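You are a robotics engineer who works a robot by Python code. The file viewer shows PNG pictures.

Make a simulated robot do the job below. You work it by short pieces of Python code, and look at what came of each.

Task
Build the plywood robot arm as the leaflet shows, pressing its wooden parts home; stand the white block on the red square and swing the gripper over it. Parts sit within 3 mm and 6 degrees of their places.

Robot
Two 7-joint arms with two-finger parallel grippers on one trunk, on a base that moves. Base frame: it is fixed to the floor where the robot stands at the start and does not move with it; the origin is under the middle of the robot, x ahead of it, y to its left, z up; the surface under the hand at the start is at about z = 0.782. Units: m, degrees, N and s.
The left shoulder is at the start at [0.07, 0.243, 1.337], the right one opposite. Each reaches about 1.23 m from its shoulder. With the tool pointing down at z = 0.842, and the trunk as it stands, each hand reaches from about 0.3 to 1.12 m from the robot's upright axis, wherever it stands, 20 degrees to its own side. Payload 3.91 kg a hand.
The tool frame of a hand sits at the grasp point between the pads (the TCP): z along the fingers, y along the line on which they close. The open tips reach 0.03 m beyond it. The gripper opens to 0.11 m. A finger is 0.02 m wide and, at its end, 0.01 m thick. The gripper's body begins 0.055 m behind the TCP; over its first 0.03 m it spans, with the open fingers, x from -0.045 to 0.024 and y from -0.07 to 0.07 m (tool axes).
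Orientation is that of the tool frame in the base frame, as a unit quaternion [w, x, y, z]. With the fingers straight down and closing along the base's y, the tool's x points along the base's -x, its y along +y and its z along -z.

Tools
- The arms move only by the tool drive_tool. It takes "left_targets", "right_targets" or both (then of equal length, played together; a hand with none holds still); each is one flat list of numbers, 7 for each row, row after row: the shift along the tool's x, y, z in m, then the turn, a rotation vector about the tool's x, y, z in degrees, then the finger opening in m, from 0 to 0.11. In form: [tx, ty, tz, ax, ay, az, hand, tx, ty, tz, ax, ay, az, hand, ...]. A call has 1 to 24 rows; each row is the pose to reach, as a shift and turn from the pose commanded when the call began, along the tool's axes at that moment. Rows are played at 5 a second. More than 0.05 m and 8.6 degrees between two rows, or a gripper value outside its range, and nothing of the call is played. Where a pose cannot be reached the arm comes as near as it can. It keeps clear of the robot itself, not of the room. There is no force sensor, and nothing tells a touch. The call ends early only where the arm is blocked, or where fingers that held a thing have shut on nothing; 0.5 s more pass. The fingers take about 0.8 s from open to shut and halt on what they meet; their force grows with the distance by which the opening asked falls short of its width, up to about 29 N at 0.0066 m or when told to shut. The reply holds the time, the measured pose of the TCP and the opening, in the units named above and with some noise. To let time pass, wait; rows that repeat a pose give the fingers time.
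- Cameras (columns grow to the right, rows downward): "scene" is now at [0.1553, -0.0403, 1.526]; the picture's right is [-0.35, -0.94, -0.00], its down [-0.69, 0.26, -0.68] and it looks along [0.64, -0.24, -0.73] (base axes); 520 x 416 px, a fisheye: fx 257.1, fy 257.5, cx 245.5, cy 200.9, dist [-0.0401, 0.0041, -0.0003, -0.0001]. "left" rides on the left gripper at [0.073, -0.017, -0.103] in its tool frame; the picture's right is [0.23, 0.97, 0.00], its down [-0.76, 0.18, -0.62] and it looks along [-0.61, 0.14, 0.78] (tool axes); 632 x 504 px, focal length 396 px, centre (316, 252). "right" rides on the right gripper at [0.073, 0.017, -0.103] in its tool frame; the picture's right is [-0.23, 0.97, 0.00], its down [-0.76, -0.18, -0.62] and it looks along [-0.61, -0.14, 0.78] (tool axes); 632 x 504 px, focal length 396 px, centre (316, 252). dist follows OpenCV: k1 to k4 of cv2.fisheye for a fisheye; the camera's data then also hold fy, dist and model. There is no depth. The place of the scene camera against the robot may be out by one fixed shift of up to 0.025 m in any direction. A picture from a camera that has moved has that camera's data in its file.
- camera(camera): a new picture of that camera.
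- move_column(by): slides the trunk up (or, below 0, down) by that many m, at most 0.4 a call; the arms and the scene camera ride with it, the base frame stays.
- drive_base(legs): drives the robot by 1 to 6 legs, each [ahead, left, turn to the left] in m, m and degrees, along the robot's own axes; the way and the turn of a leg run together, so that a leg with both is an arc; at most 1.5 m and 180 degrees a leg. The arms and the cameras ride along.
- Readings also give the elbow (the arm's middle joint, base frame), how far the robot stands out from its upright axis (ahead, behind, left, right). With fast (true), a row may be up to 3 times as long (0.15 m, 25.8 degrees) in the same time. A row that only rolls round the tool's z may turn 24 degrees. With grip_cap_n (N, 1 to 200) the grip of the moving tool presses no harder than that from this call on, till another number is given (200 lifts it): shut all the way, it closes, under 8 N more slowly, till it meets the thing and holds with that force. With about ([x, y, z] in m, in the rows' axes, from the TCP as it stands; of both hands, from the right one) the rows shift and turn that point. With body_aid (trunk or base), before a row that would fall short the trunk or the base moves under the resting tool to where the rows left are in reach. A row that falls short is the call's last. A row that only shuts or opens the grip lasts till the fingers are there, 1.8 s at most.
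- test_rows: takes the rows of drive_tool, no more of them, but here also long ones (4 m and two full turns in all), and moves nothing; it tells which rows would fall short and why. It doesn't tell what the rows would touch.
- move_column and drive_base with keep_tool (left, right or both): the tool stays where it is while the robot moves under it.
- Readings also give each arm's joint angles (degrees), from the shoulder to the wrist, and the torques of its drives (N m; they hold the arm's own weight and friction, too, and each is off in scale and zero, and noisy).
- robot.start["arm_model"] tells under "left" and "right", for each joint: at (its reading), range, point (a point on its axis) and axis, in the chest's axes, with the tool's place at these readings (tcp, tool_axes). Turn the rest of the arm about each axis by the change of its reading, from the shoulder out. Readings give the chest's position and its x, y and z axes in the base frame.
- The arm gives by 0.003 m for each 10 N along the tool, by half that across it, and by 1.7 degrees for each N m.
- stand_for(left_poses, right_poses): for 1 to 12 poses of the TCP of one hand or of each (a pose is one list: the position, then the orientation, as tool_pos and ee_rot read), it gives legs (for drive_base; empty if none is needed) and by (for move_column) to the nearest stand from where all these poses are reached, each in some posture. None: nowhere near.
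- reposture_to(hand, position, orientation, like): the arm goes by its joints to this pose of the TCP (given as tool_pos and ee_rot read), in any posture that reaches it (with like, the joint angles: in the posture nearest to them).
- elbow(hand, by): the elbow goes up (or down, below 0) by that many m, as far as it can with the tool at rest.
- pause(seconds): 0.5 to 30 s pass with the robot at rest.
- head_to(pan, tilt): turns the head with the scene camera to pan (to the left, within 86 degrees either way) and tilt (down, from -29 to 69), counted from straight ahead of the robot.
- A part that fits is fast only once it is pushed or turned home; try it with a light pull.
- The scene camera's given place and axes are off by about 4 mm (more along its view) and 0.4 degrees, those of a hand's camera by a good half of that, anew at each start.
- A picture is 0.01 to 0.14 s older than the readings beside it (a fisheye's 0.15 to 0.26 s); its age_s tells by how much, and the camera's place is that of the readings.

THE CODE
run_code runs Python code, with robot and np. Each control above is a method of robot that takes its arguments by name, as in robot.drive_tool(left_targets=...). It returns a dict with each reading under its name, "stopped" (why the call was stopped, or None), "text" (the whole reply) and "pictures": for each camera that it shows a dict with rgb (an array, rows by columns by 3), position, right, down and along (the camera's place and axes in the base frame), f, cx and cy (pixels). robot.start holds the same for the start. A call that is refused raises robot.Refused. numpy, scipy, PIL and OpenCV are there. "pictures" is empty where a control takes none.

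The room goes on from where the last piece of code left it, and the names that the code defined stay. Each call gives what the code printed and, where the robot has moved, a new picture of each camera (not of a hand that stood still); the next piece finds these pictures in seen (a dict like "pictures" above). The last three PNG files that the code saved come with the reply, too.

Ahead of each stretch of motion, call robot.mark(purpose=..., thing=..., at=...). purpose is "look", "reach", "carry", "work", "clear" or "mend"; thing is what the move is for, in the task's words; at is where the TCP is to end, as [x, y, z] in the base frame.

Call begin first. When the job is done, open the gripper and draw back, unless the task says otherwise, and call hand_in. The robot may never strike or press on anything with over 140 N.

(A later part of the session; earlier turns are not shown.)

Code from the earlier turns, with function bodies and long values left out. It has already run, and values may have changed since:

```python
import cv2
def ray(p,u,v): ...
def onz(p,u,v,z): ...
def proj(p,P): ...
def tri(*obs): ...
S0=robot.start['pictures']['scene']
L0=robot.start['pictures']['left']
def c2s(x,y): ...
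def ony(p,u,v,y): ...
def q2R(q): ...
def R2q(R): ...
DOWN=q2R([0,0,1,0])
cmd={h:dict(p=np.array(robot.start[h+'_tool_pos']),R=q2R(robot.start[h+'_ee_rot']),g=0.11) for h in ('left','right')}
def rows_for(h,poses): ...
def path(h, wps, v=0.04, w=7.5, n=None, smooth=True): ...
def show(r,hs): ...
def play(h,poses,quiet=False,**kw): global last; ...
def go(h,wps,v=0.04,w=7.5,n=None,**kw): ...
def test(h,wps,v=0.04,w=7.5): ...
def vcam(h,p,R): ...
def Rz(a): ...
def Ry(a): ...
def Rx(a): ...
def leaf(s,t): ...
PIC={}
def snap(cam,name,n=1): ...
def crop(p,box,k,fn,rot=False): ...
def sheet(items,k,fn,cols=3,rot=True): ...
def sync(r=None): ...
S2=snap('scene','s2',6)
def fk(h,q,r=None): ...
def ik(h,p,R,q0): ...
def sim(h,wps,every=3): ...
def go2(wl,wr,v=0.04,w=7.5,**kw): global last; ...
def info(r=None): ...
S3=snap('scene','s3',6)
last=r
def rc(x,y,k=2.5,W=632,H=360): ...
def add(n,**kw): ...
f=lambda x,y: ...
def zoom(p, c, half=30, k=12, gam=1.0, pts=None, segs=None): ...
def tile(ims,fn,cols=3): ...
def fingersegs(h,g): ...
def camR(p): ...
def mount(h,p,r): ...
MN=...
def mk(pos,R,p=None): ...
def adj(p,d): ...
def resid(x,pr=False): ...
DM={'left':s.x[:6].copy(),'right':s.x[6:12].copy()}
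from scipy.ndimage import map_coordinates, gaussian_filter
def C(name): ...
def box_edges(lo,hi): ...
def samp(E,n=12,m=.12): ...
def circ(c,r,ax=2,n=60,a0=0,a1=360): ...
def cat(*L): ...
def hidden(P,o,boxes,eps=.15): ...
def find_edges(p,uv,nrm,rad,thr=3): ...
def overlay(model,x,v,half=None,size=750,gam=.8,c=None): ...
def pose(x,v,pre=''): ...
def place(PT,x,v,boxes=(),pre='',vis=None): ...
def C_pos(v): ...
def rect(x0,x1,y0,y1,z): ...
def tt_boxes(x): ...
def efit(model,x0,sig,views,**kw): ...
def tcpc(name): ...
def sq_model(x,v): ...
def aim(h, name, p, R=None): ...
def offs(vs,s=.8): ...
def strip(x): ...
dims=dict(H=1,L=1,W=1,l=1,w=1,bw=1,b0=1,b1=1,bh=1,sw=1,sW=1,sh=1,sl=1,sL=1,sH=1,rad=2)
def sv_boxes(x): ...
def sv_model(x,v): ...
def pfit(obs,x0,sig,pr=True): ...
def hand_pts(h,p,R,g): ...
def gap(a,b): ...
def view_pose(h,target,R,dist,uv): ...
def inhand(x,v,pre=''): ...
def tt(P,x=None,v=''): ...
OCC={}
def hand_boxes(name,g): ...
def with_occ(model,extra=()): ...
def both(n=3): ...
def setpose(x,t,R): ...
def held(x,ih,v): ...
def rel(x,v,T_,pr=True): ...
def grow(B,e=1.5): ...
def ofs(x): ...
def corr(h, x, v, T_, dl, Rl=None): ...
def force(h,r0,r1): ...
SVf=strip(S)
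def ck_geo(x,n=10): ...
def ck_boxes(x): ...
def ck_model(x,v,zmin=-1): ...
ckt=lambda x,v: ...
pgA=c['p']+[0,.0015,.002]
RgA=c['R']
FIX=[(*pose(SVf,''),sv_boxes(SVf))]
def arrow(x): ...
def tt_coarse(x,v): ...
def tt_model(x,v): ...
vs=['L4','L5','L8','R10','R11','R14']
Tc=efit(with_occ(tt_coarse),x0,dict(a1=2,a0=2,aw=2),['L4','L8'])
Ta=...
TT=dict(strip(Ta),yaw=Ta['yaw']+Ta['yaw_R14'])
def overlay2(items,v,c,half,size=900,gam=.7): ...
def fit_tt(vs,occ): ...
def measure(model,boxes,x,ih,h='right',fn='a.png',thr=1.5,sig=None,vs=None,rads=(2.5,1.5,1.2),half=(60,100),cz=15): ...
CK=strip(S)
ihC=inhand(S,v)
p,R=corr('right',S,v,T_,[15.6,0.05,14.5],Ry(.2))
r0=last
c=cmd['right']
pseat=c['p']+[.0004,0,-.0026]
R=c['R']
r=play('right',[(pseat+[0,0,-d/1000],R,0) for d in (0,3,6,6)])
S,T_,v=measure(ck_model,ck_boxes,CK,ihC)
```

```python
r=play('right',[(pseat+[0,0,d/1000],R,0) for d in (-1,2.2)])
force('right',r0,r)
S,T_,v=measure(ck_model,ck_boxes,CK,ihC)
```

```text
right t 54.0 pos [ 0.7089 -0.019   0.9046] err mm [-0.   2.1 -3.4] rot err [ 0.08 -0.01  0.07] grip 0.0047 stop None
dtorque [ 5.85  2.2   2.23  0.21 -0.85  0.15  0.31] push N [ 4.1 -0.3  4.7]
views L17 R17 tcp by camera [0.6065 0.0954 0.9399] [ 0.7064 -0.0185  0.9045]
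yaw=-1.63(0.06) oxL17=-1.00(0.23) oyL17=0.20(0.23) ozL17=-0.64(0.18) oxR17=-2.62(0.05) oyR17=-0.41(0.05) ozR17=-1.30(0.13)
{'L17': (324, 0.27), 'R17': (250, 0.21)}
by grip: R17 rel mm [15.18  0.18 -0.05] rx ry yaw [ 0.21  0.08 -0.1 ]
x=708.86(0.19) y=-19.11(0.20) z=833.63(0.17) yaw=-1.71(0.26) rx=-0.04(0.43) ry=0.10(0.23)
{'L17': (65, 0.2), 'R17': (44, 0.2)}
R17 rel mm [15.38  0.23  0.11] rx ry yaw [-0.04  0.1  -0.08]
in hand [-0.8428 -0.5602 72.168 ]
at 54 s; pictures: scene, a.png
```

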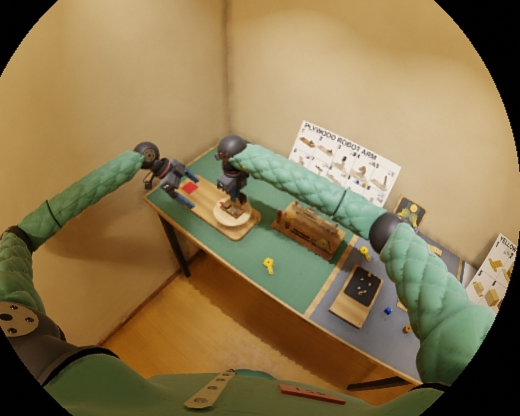

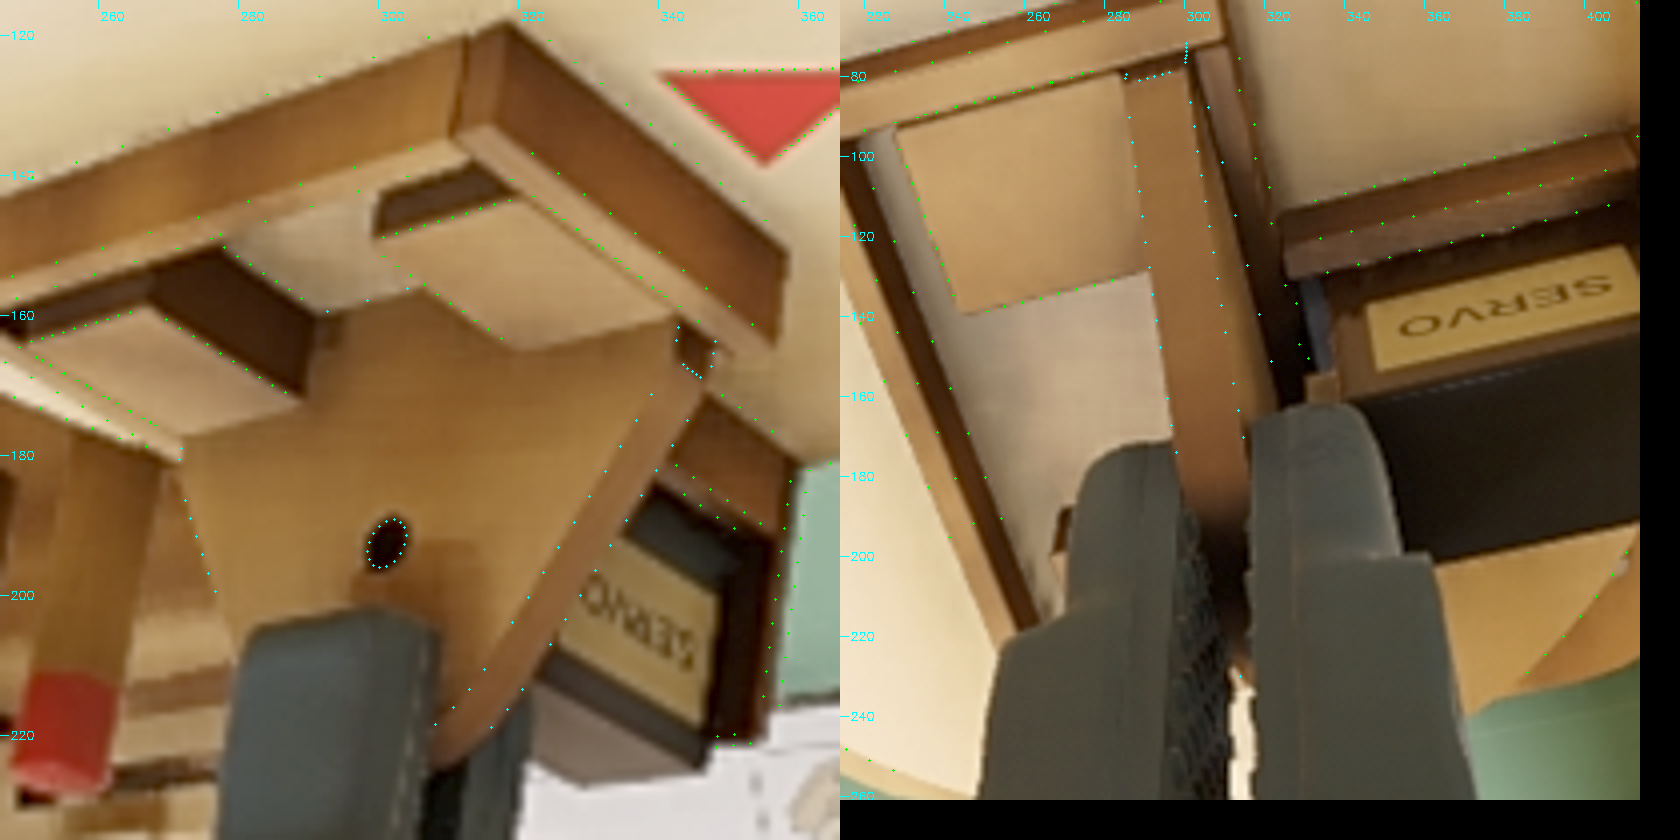

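```python
CK1=strip(S);TT['yaw']=T_['yaw'];FIX=[(*pose(SVf,''),sv_boxes(SVf)),(*pose(CK1,''),ck_boxes(CK1))]
pseatA=pseat.copy();RseatA=R
robot.mark(purpose='clear',thing='first wooden cheek',at=list(pseat+[0,0,.03]))
play('right',[(pseat+[0,0,.0005],R,.018)]*2+[(pseat+[0,0,.008],R,.018),(pseat+[0,0,.025],R,.02)],quiet=True)
pgB=pgA+[-.0023,-.0903,0]
robot.mark(purpose='reach',thing='second wooden cheek',at=list(pgB))
r=go('right',[(pseat+[.01,-.04,.035],None,.022),(pgB+[-.003,.02,.05],RgA,None),(pgB+[0,0,.025],RgA,None),(pgB,RgA,None)])
l,v=both();vs=[l,v]
CKB=efit(with_occ(ckt),dict(CK,x=774,y=-353.5,z=788.5,yaw=-1.6,rx=0,ry=0),dict(x=3,y=3,yaw=1,ry=1,**offs(vs,1.5)),vs,rads=(6,4,2,1.5),thr=1.5)
print(inhand(CKB,v)[0])
tile([overlay(with_occ(ckt),CKB,u,size=700) for u in(l,v)],'a.png')
```

```text
right t 58.8 pos [ 0.775  -0.3511  0.8626] err mm [0.  3.2 0.1] rot err [ 0.22  0.02 -0.06] grip 0.0207 stop None
views L18 R18 tcp by camera [0.6062 0.095  0.9404] [ 0.7757 -0.3521  0.8603]
x=775.48(1.08) y=-353.84(1.25) yaw=-1.50(0.19) ry=-0.03(0.25) oxL18=0.38(1.10) oyL18=0.42(1.37) ozL18=0.28(0.56) oxR18=-0.01(1.07) oyR18=-0.50(1.25) ozR18=-0.16(0.42)
{'L18': (68, 0.2), 'R18': (86, 0.14)}
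[-2.3384 -0.0281 71.9462]
at 59 s; pictures: scene, right, a.png
```

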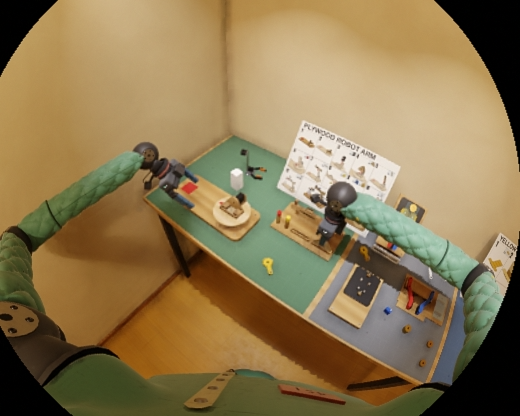

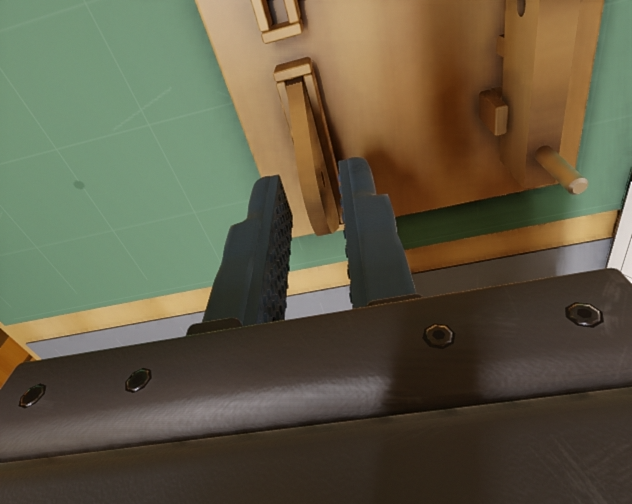

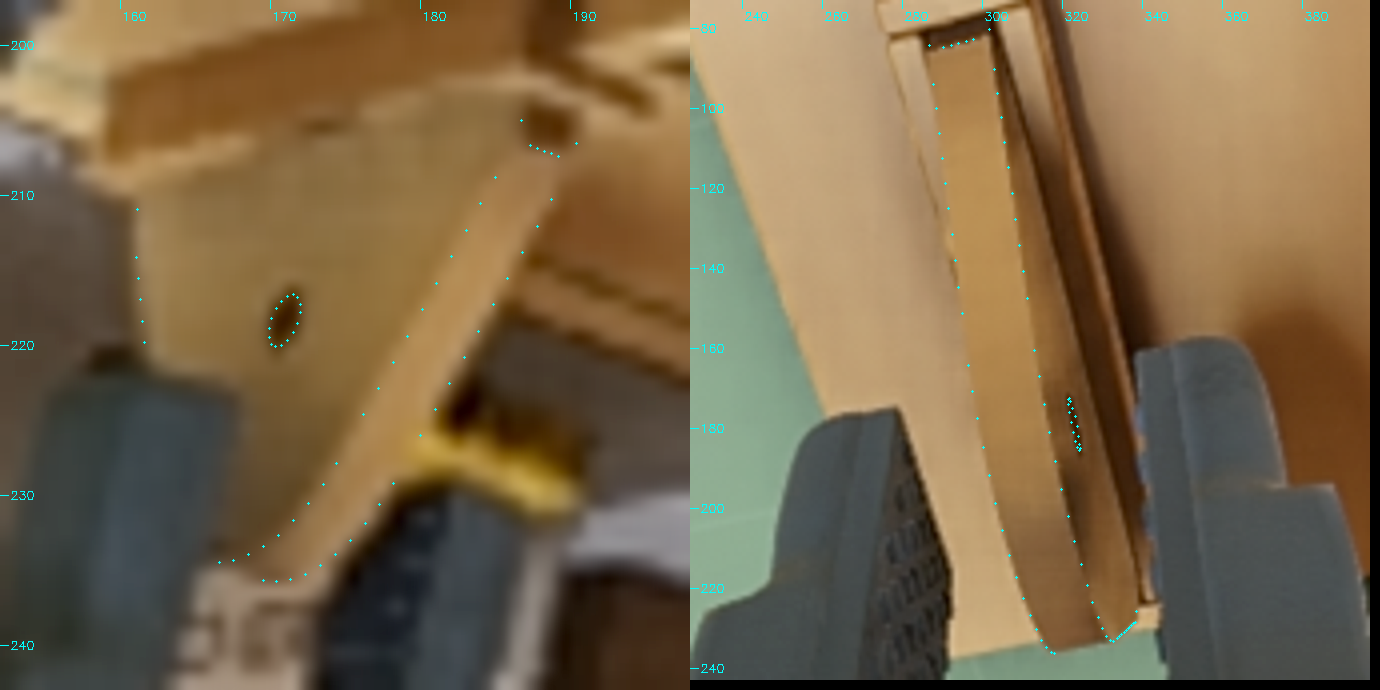

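```python
pgB=pgB+[0,-.0015,0]
r=play('right',[(pgB,RgA,.014),(pgB,RgA,0)])
ex=Rz(TT['yaw']).apply([1,0,0]);ey=Rz(TT['yaw']).apply([0,1,0])
ph=pseatA-.031*ex+[0,0,.0155]
robot.mark(purpose='carry',thing='second wooden cheek',at=list(tt([-15.6,0,72])))
r=play('right',[(pgB+[0,0,.006],RgA,0)]+path('right',[(pgB+[0,0,.035],None,None),(pgB+[-.04,.04,.075],None,None),(ph+[-.006,-.05,.018],RseatA,None),(ph+[-.001,0,.01],None,None),(ph,None,None)],v=.038))
S,T_,v=measure(ck_model,ck_boxes,CK,ihC,rads=(3,2,1.5,1.2))
```

```text
right t 60.0 pos [ 0.7777 -0.3533  0.8611] err mm [ 2.7  2.5 -1.4] rot err [ 0.3   0.1  -0.06] grip 0.0052 stop None
right t 63.2 pos [ 0.6777 -0.0183  0.9185] err mm [-0.2  1.9 -2.8] rot err [0.33 0.06 0.07] grip 0.0052 stop None
views L19 R19 tcp by camera [0.6076 0.0951 0.9424] [ 0.6759 -0.0178  0.919 ]
yaw=-1.79(0.08) oxL19=0.17(0.26) oyL19=0.86(0.25) ozL19=0.96(0.22) oxR19=-2.15(0.06) oyR19=0.00(0.05) ozR19=-1.84(0.15)
{'L19': (244, 0.35), 'R19': (226, 0.27)}
by grip: R19 rel mm [-15.71  -0.11  15.03] rx ry yaw [0.49 0.04 0.02]
x=678.32(0.11) y=-19.18(0.12) z=848.48(0.14) yaw=-1.92(0.16) rx=0.88(0.30) ry=-0.30(0.15)
{'L19': (98, 0.16), 'R19': (69, 0.22)}
R19 rel mm [-15.15  -0.75  14.95] rx ry yaw [ 0.88 -0.3  -0.13]
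in hand [-1.5259 -0.2031 72.4023]
at 63 s; pictures: scene, right, a.png
```

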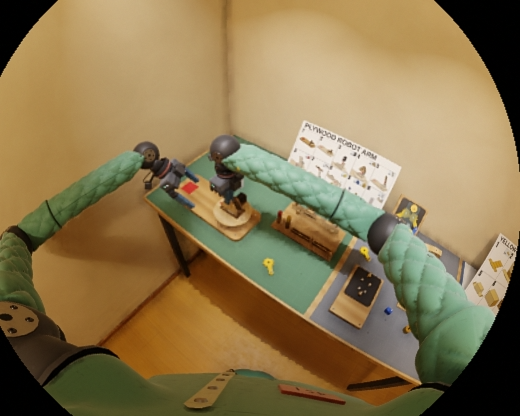

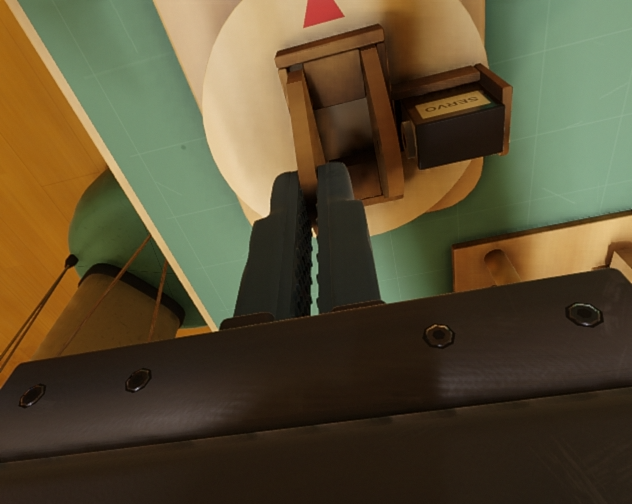

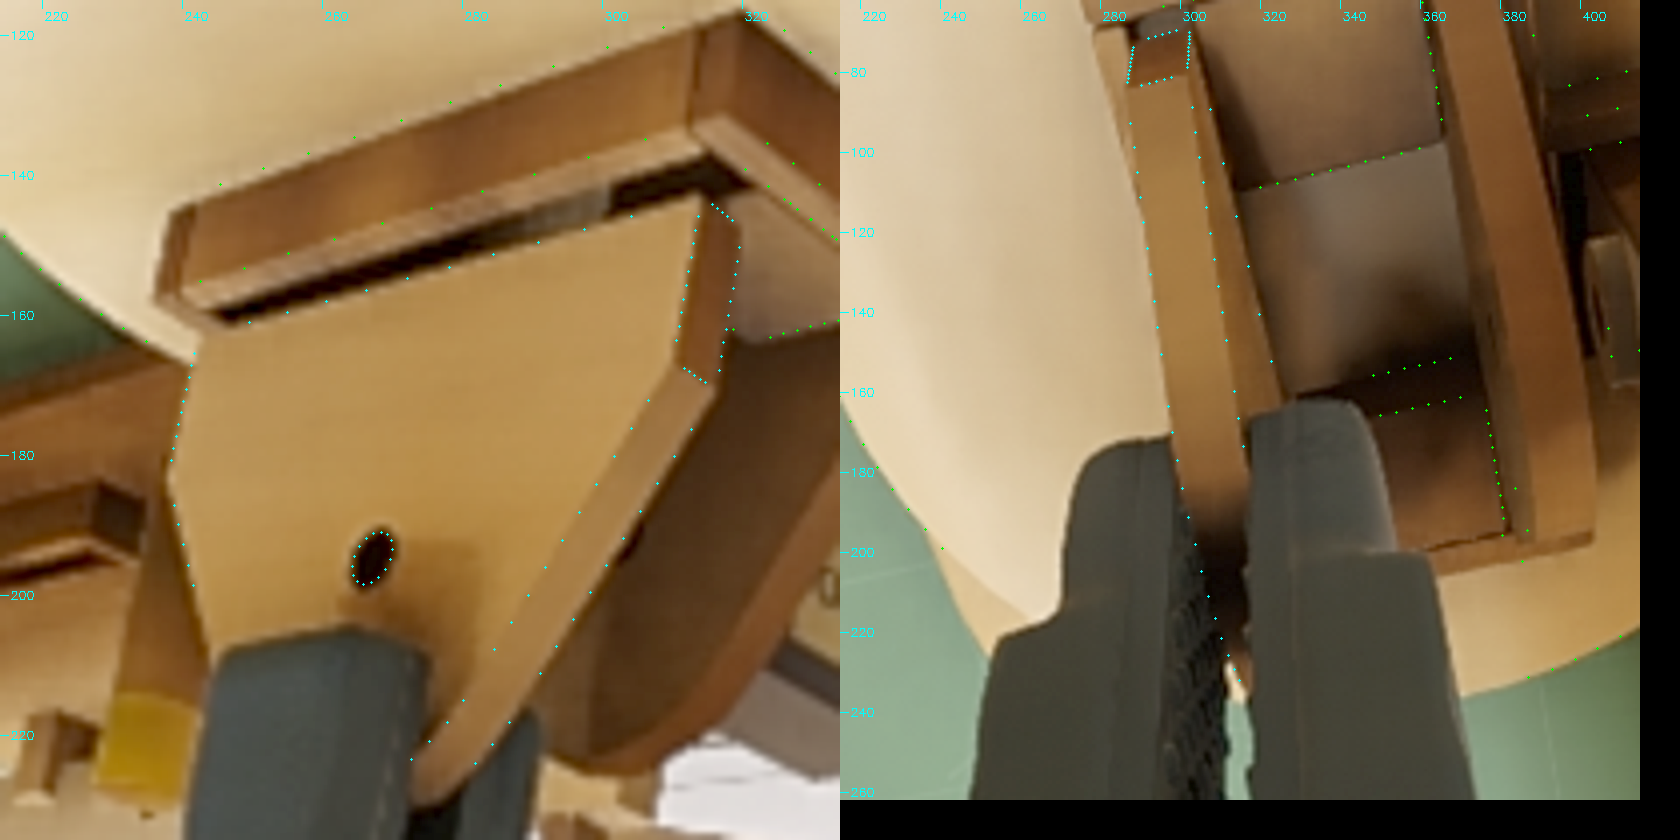

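```python
ihC=inhand(S,v);r0=last
p,R=corr('right',S,v,T_,[-15.5,0.2,14],Rx(.2))
r=play('right',[(p,R,0)]+[(p+[0,0,-d/1000],R,0) for d in (1.5,4,8,11.5)])
force('right',r0,r)
S,T_,v=measure(ck_model,ck_boxes,CK,ihC,fn='b.png')
d,_=rel(S,v,T_,False)
if d[2]<5:
    robot.mark(purpose='work',thing='second wooden cheek: press home',at=list(tt([-15.6,0,72])))
    r0=last;pseat=cmd['right']['p']+ex*(-15.55-d[0])/1000+ey*(.15-d[1])/1000+[0,0,-d[2]/1000]
    r=play('right',[(pseat+[0,0,-k/1000],R,0) for k in (-1.5,0,3,6.5,6.5)]);force('right',r0,r)
    r=play('right',[(pseat+[0,0,k/1000],R,0) for k in (-1,2.2)]);force('right',r0,r)
    S,T_,v=measure(ck_model,ck_boxes,CK,ihC)
```

```text
right t 64.7 pos [ 0.6767 -0.0168  0.9075] err mm [-1.3  1.6 -1.4] rot err [0.12 0.16 0.1 ] grip 0.0052 stop None
dtorque [ 1.69  1.91  0.13 -0.96 -0.09  0.12  0.06] push N [ 1.1 -0.6  0.1]
views L20 R20 tcp by camera [0.6063 0.0952 0.9416] [ 0.6763 -0.0166  0.9059]
yaw=-1.80(0.07) oxL20=-0.92(0.25) oyL20=0.51(0.25) ozL20=0.34(0.21) oxR20=-2.61(0.05) oyR20=-0.60(0.06) ozR20=-2.30(0.15)
{'L20': (243, 0.3), 'R20': (223, 0.29)}
by grip: R20 rel mm [-14.85   0.09   2.26] rx ry yaw [0.11 0.15 0.03]
x=678.60(0.15) y=-18.48(0.19) z=835.63(0.18) yaw=-1.74(0.21) rx=-0.09(0.42) ry=0.16(0.19)
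{'L20': (67, 0.22), 'R20': (53, 0.19)}
R20 rel mm [-14.88  -0.05   2.1 ] rx ry yaw [-0.09  0.16  0.06]
in hand [-1.6677 -0.234  72.5609]
right t 65.8 pos [ 0.6772 -0.0163  0.9042] err mm [-0.1  1.9  4. ] rot err [ 0.11 -0.16  0.02] grip 0.0052 stop None
dtorque [-10.13  -1.12  -5.    -3.28   0.29  -0.13   0.05] push N [ -1.6   0.6 -12.2]
right t 66.4 pos [ 0.6773 -0.0163  0.9043] err mm [-0.   1.9 -4.6] rot err [ 0.19 -0.08  0.02] grip 0.0052 stop None
dtorque [ 1.96 -1.18  1.26  2.03  0.39  0.18 -0.01] push N [-1.9 -1.3  4.4]
views L21 R21 tcp by camera [0.6073 0.0956 0.941 ] [ 0.6758 -0.0162  0.9041]
yaw=-1.87(0.07) oxL21=-0.44(0.26) oyL21=0.10(0.25) ozL21=0.56(0.22) oxR21=-2.58(0.05) oyR21=-0.45(0.06) ozR21=-1.94(0.16)
{'L21': (241, 0.34), 'R21': (213, 0.31)}
by grip: R21 rel mm [-15.25   0.27   0.13] rx ry yaw [ 0.13 -0.03  0.03]
x=678.19(0.15) y=-18.34(0.20) z=833.53(0.19) yaw=-1.88(0.22) rx=-0.18(0.44) ry=-0.01(0.18)
{'L21': (61, 0.22), 'R21': (54, 0.21)}
R21 rel mm [-15.3    0.06   0.  ] rx ry yaw [-0.18 -0.01 -0.01]
in hand [-1.7369 -0.2534 72.5322]
at 66 s; pictures: scene, right, b.png, a.png
```

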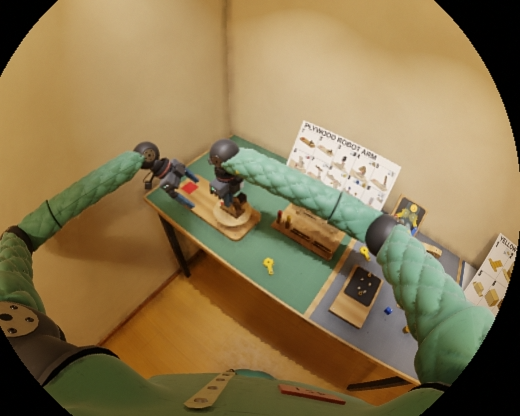

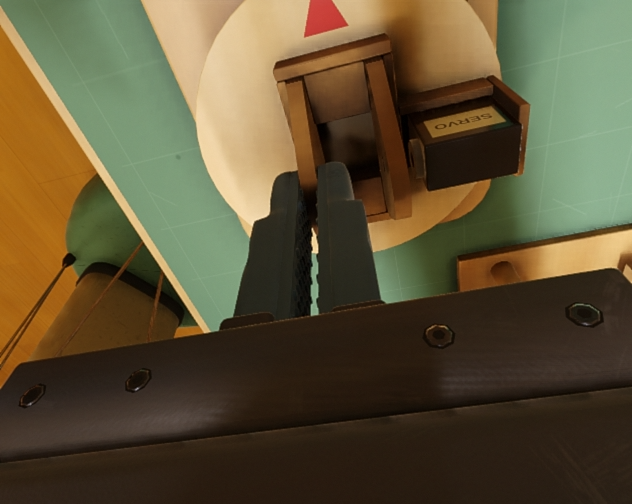

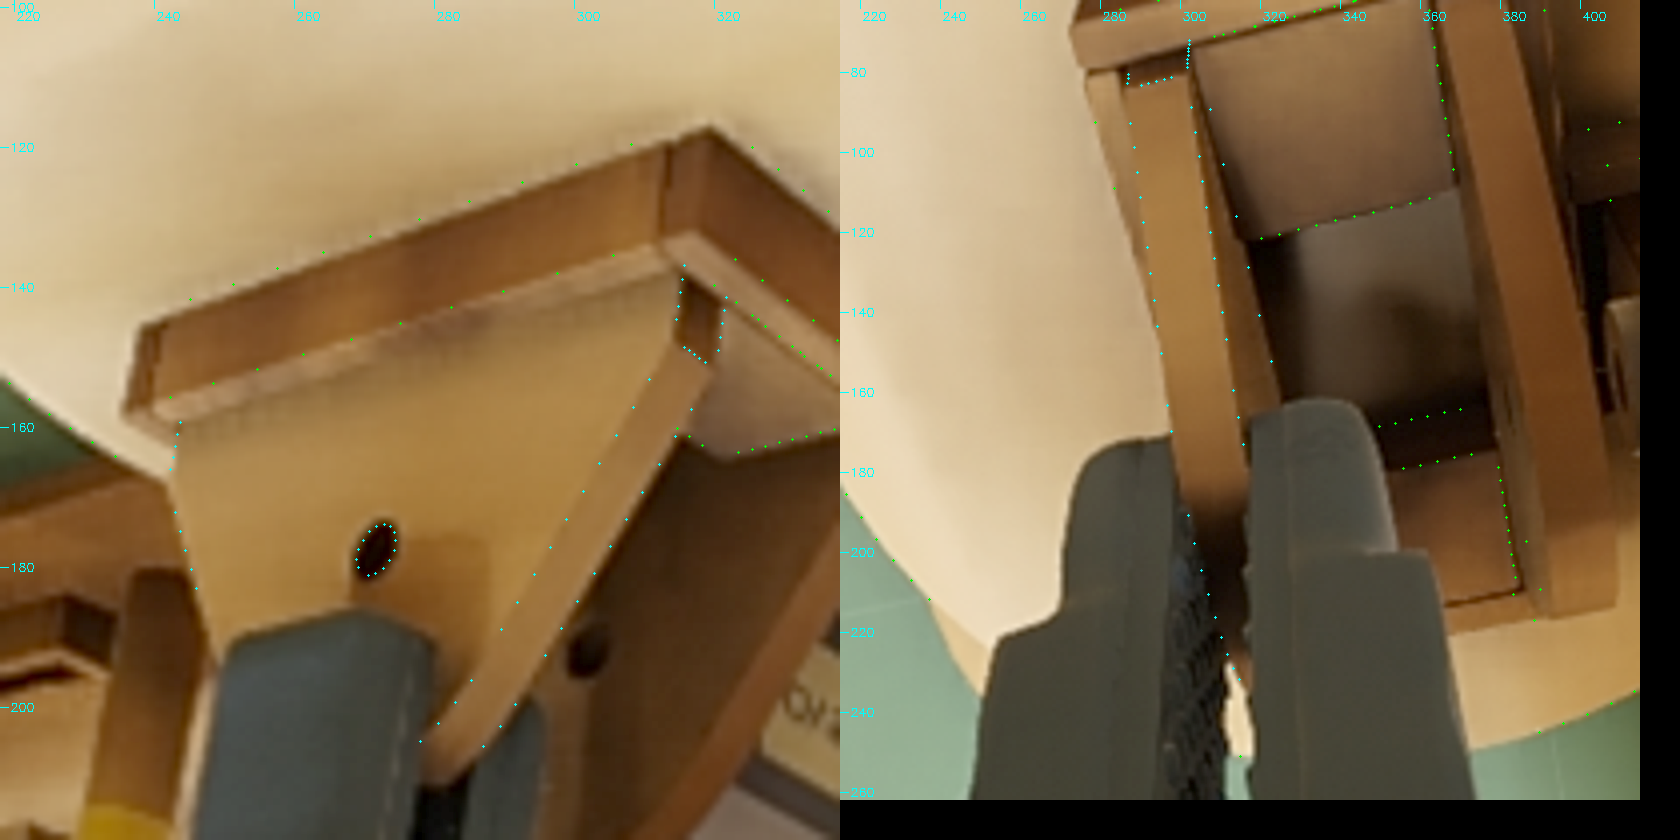

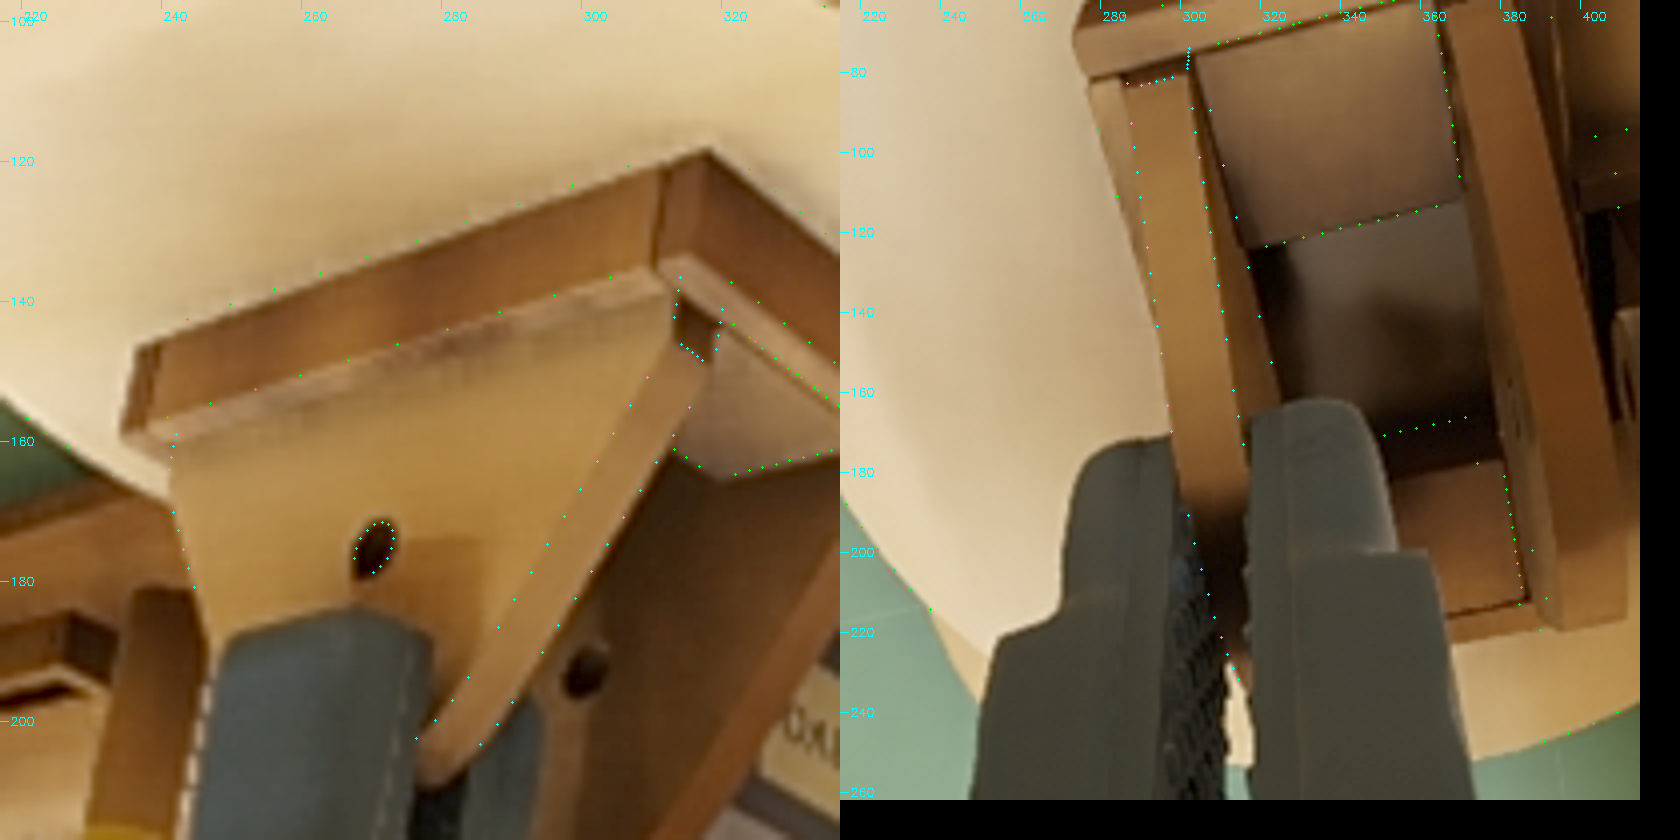

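```python
CK2=strip(S);TT['yaw']=T_['yaw'];FIX.append((*pose(CK2,''),ck_boxes(CK2)))
S4=snap('scene','s4',6)
tile([zoom(S2,(350,180),40,9,.8),zoom(S4,(415,235),40,9,.8),zoom(PIC['s1'],(310,145),40,9,.8),zoom(S3,(345,185),40,9,.8)],'a.png',2)
for uv in [(377,190),(360,188),(398,187),(350,177)]: print(uv,onz(S2,*uv,.8),onz(S2,*uv,.782))
for uv in [(313,211),(346,213),(346,195)]: print(uv,onz(S3,*uv,.782))
print('stand top',tri((S2,350,153.5),(S0,304.5,120.3)),tri((S2,321,151.5),(S0,279,122.5)))
```

```text
(377, 190) [ 1.0339 -0.8222  0.8   ] [ 1.0542 -0.8333  0.782 ]
(360, 188) [ 1.0288 -0.7361  0.8   ] [ 1.049 -0.745  0.782]
(398, 187) [ 1.0801 -0.9484  0.8   ] [ 1.1017 -0.9627  0.782 ]
(350, 177) [ 1.092  -0.6959  0.8   ] [ 1.1139 -0.7039  0.782 ]
(313, 211) [ 0.8756 -0.5234  0.782 ]
(346, 213) [ 0.8885 -0.6616  0.782 ]
(346, 195) [ 0.9911 -0.671   0.782 ]
stand top (array([ 0.9883, -0.6286,  0.9904]), [5.65, 5.65]) (array([ 1.0187, -0.5218,  0.9683]), [3.91, 3.91])
at 66 s; pictures: a.png
```

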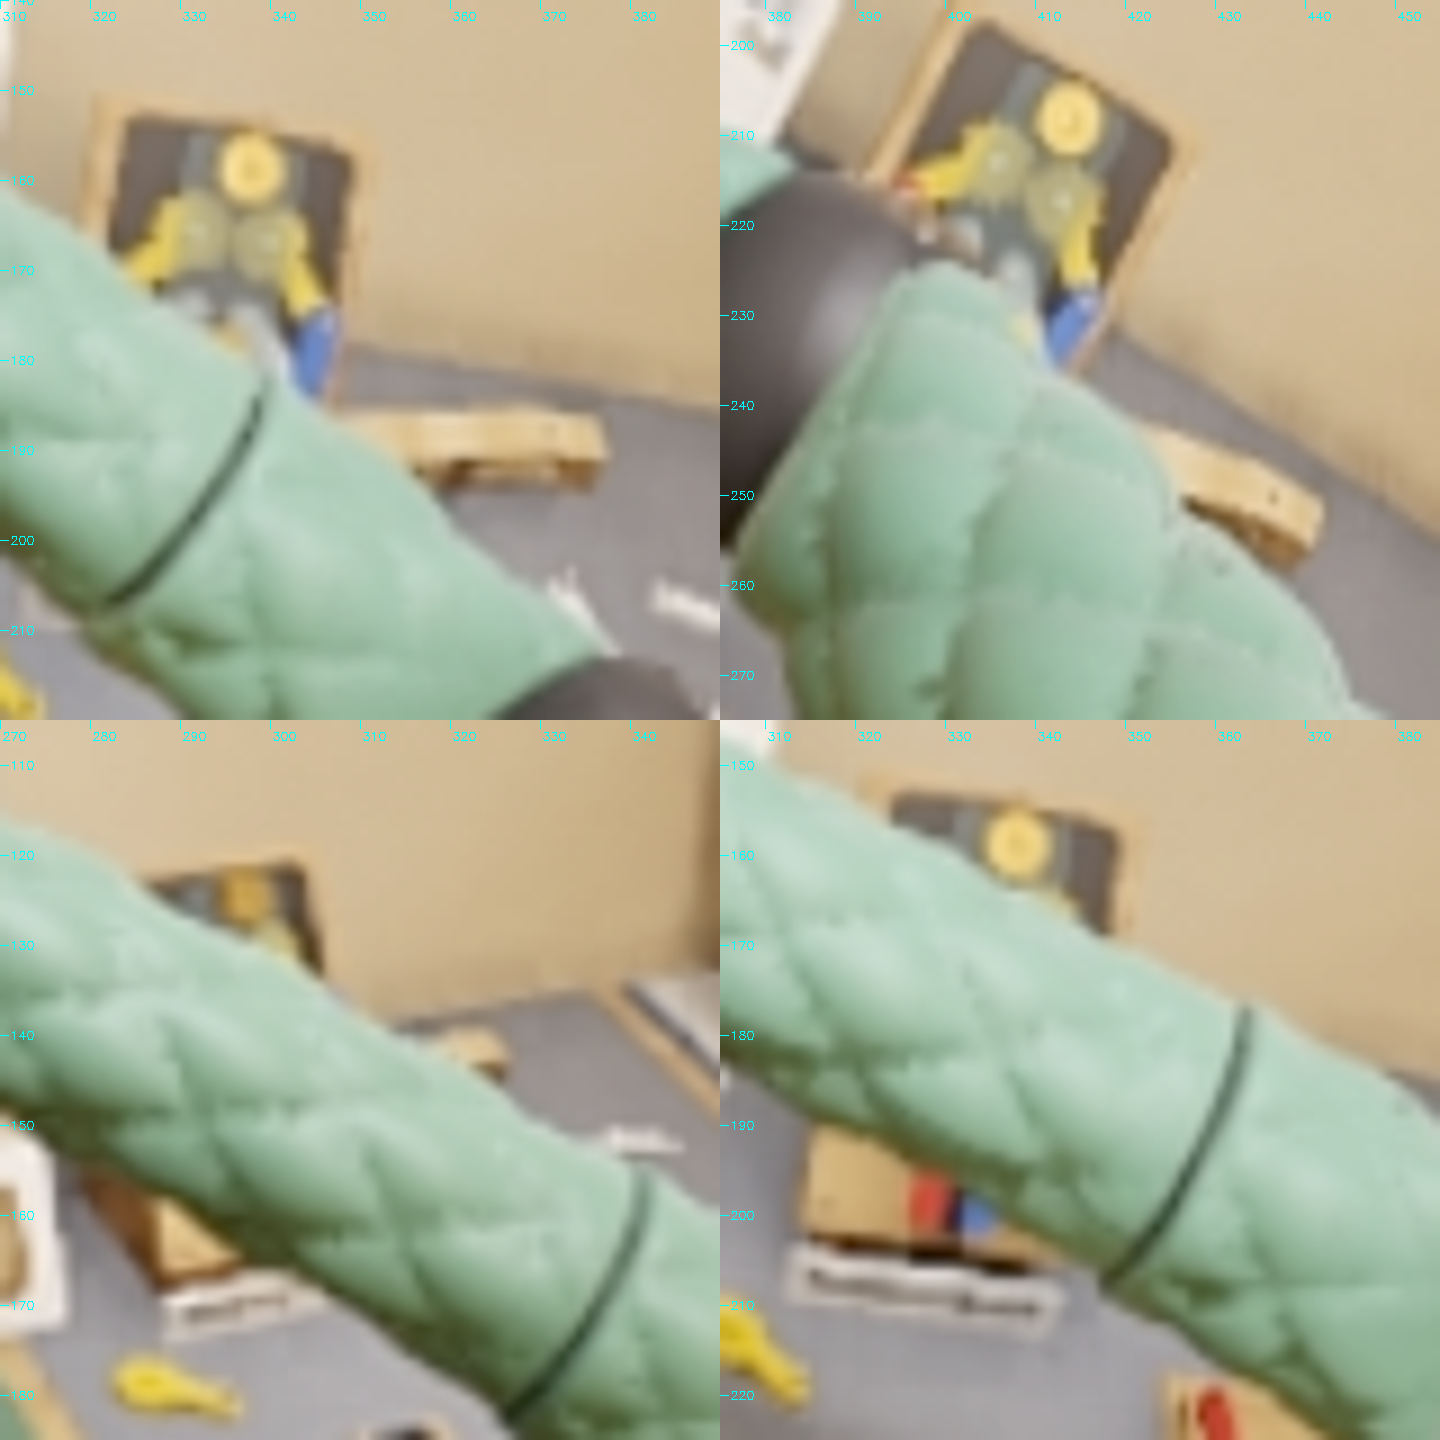

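```python
def az(p,u,v):
    o,d=ray(p,u,v);return o[:2],d[:2]/np.linalg.norm(d[:2])
def isect(L):
    A=np.zeros((2,2));b=np.zeros(2)
    for o,d in L: M=np.eye(2)-np.outer(d,d);A+=M;b+=M@o
    return np.linalg.solve(A,b)
def darkest(p,v,u0,u1): g=gaussian_filter(p['rgb'].astype(float).mean(2),1.2)[v,u0:u1];return u0+g.argmin()+.5,v+.5
Ls=[az(S0,*darkest(S0,140,55,85)),az(S0,*darkest(S0,100,45,70)),az(S3,*darkest(S3,60,95,125)),az(S3,*darkest(S3,100,108,135)),az(S4,*darkest(S4,70,210,245)),az(S4,*darkest(S4,110,215,245))]
print([np.degrees(np.arctan2(d[1],d[0])).round(1) for o,d in Ls],isect(Ls))
print([onz(C('L0'),*uv,.782) for uv in[(220,277),(450,321)]])
tile([zoom(L0,(330,270),70,6,.6),zoom(S4,(200,175),65,6,.6)],'a.png')
c=adj(mk(*MN['right']),DM['right'])
for uv in [(0,385),(18,362),(618,268),(632,283)]:
    o,d=ray(c,*uv);print(o+d*(-.055-o[2])/d[2])
```

```text
[np.float64(22.8), np.float64(23.0), np.float64(39.4), np.float64(39.4), np.float64(42.4), np.float64(42.5)] [1.1087 0.3626]
[array([ 1.1283, -0.031 ,  0.782 ]), array([1.1373, 0.2521, 0.782 ])]
[ 0.017  -0.0639 -0.055 ]
[ 0.023  -0.0549 -0.055 ]
[ 0.0222  0.0551 -0.055 ]
[ 0.0181  0.0581 -0.055 ]
at 66 s; pictures: a.png
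```

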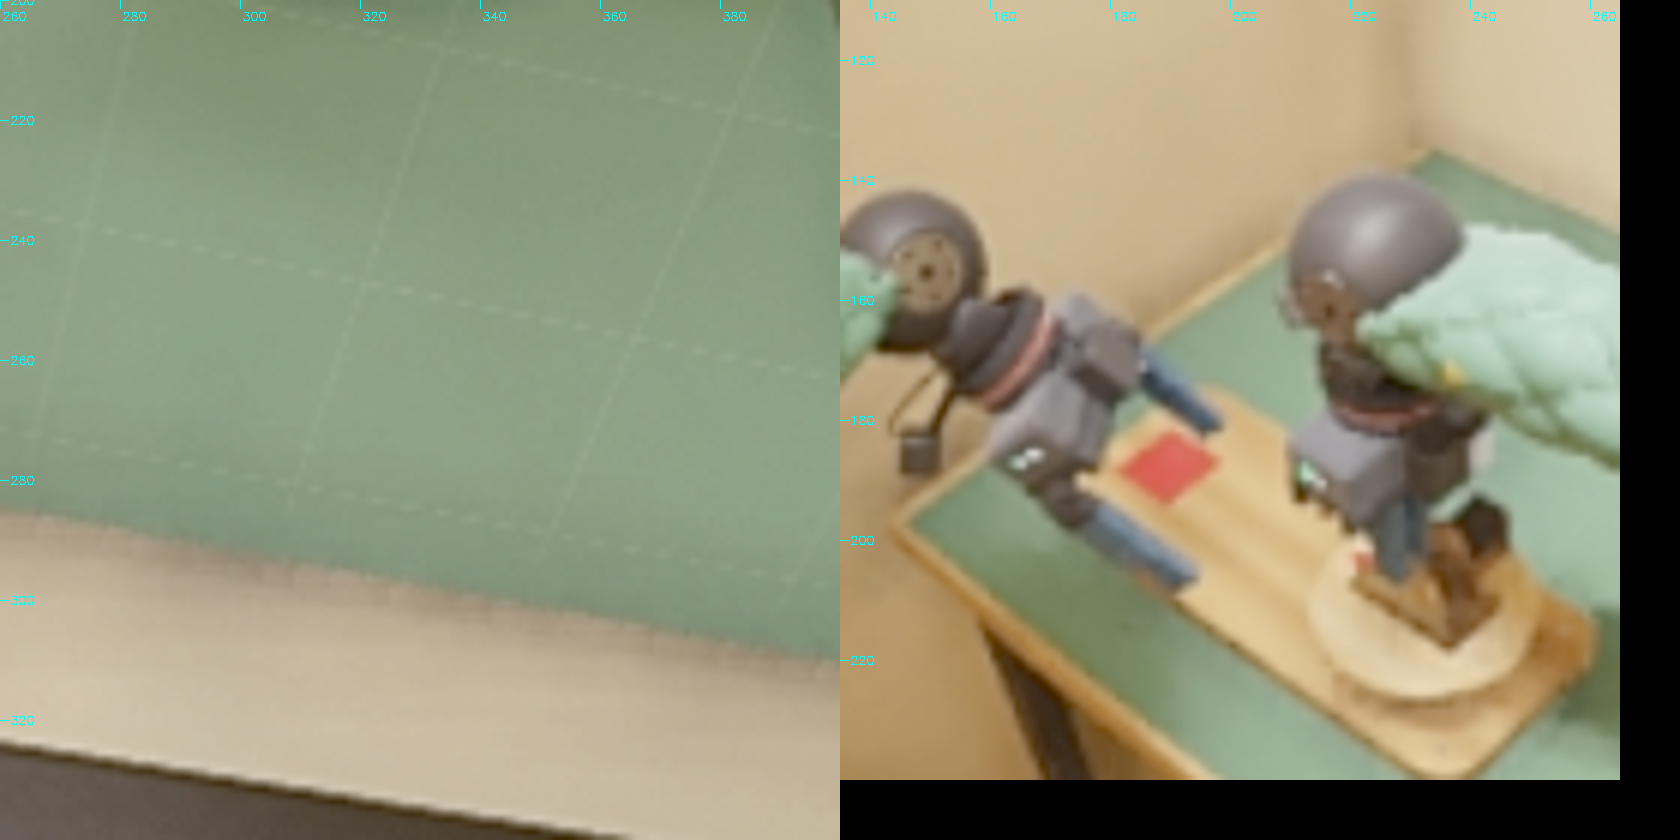

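```python
R=cmd['right']['R']
robot.mark(purpose='clear',thing='second wooden cheek',at=list(pseat+[0,0,.03]))
play('right',[(pseat+[0,0,-.0005],R,.016)]*2+[(pseat+[0,0,.008],R,.016),(pseat+[0,0,.028],R,.018)],quiet=True)
W=[([.70,-.12,.97],Rz(-115)*DOWN,.03),([.80,-.50,.99],Rz(-200)*DOWN,.05),([.90,-.76,.97],Rz(-262)*DOWN,.07),([.985,-.775,.93],Rz(-265)*DOWN,.07)]
sim('right',W,5);t_=test('right',W)
if 'every row' in t_['text']:
    robot.mark(purpose='reach',thing='wooden upper arm',at=[1.03,-.75,.815])
    r=go('right',W,v=.047,w=8.4);info()
    l,v=both(4);crop(PIC[v],(0,0,632,360),2.5,'a.png')
```

```text
4 [ 0.7112 -0.1627  0.9722] [  52.   22.  -63.  104. -122.  106.   42.] elbow [ 0.7411 -0.647   1.0395] res 0.0
9 [ 0.7537 -0.3241  0.9807] [  43.   37.  -52.  116. -121.  109.   70.] elbow [ 0.7197 -0.8021  1.0261] res 0.0
14 [ 0.7962 -0.4856  0.9892] [  32.   52.  -38.  122. -117.  106.   96.] elbow [ 0.6709 -0.9543  1.0559] res 0.0
19 [ 0.853  -0.6379  0.9794] [  17.   66.  -24.  119. -112.   96.  118.] elbow [ 0.6112 -1.0744  1.1293] res 0.0
24 [ 0.9334 -0.7659  0.9543] [   7.   74.  -16.  108. -107.   86.  133.] elbow [ 0.5834 -1.1212  1.1884] res 0.0
26 [ 0.985 -0.775  0.93 ] [  13.   69.  -19.   99. -111.   88.  128.] elbow [ 0.5994 -1.093   1.1476] res 0.0
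every row is in reach
right t 73.7 pos [ 0.9876 -0.7714  0.9289] err mm [ 2.6  3.6 -1.1] rot err [-0.01  0.16  0.27] grip 0.0689 stop None
left [36.5, 59.1, -47.3, 105.2, 93.0, -63.6, -50.7] elbow [0.0233, 0.2153, 1.109]
right [36.2, 78.2, -51.1, 100.8, -102.4, 77.7, 133.3] elbow [0.6313, -1.1145, 1.2374]
views L22 R22 tcp by camera [0.6077 0.0919 0.9414] [ 0.9858 -0.7716  0.9283]
at 74 s; pictures: scene, right, a.png
```

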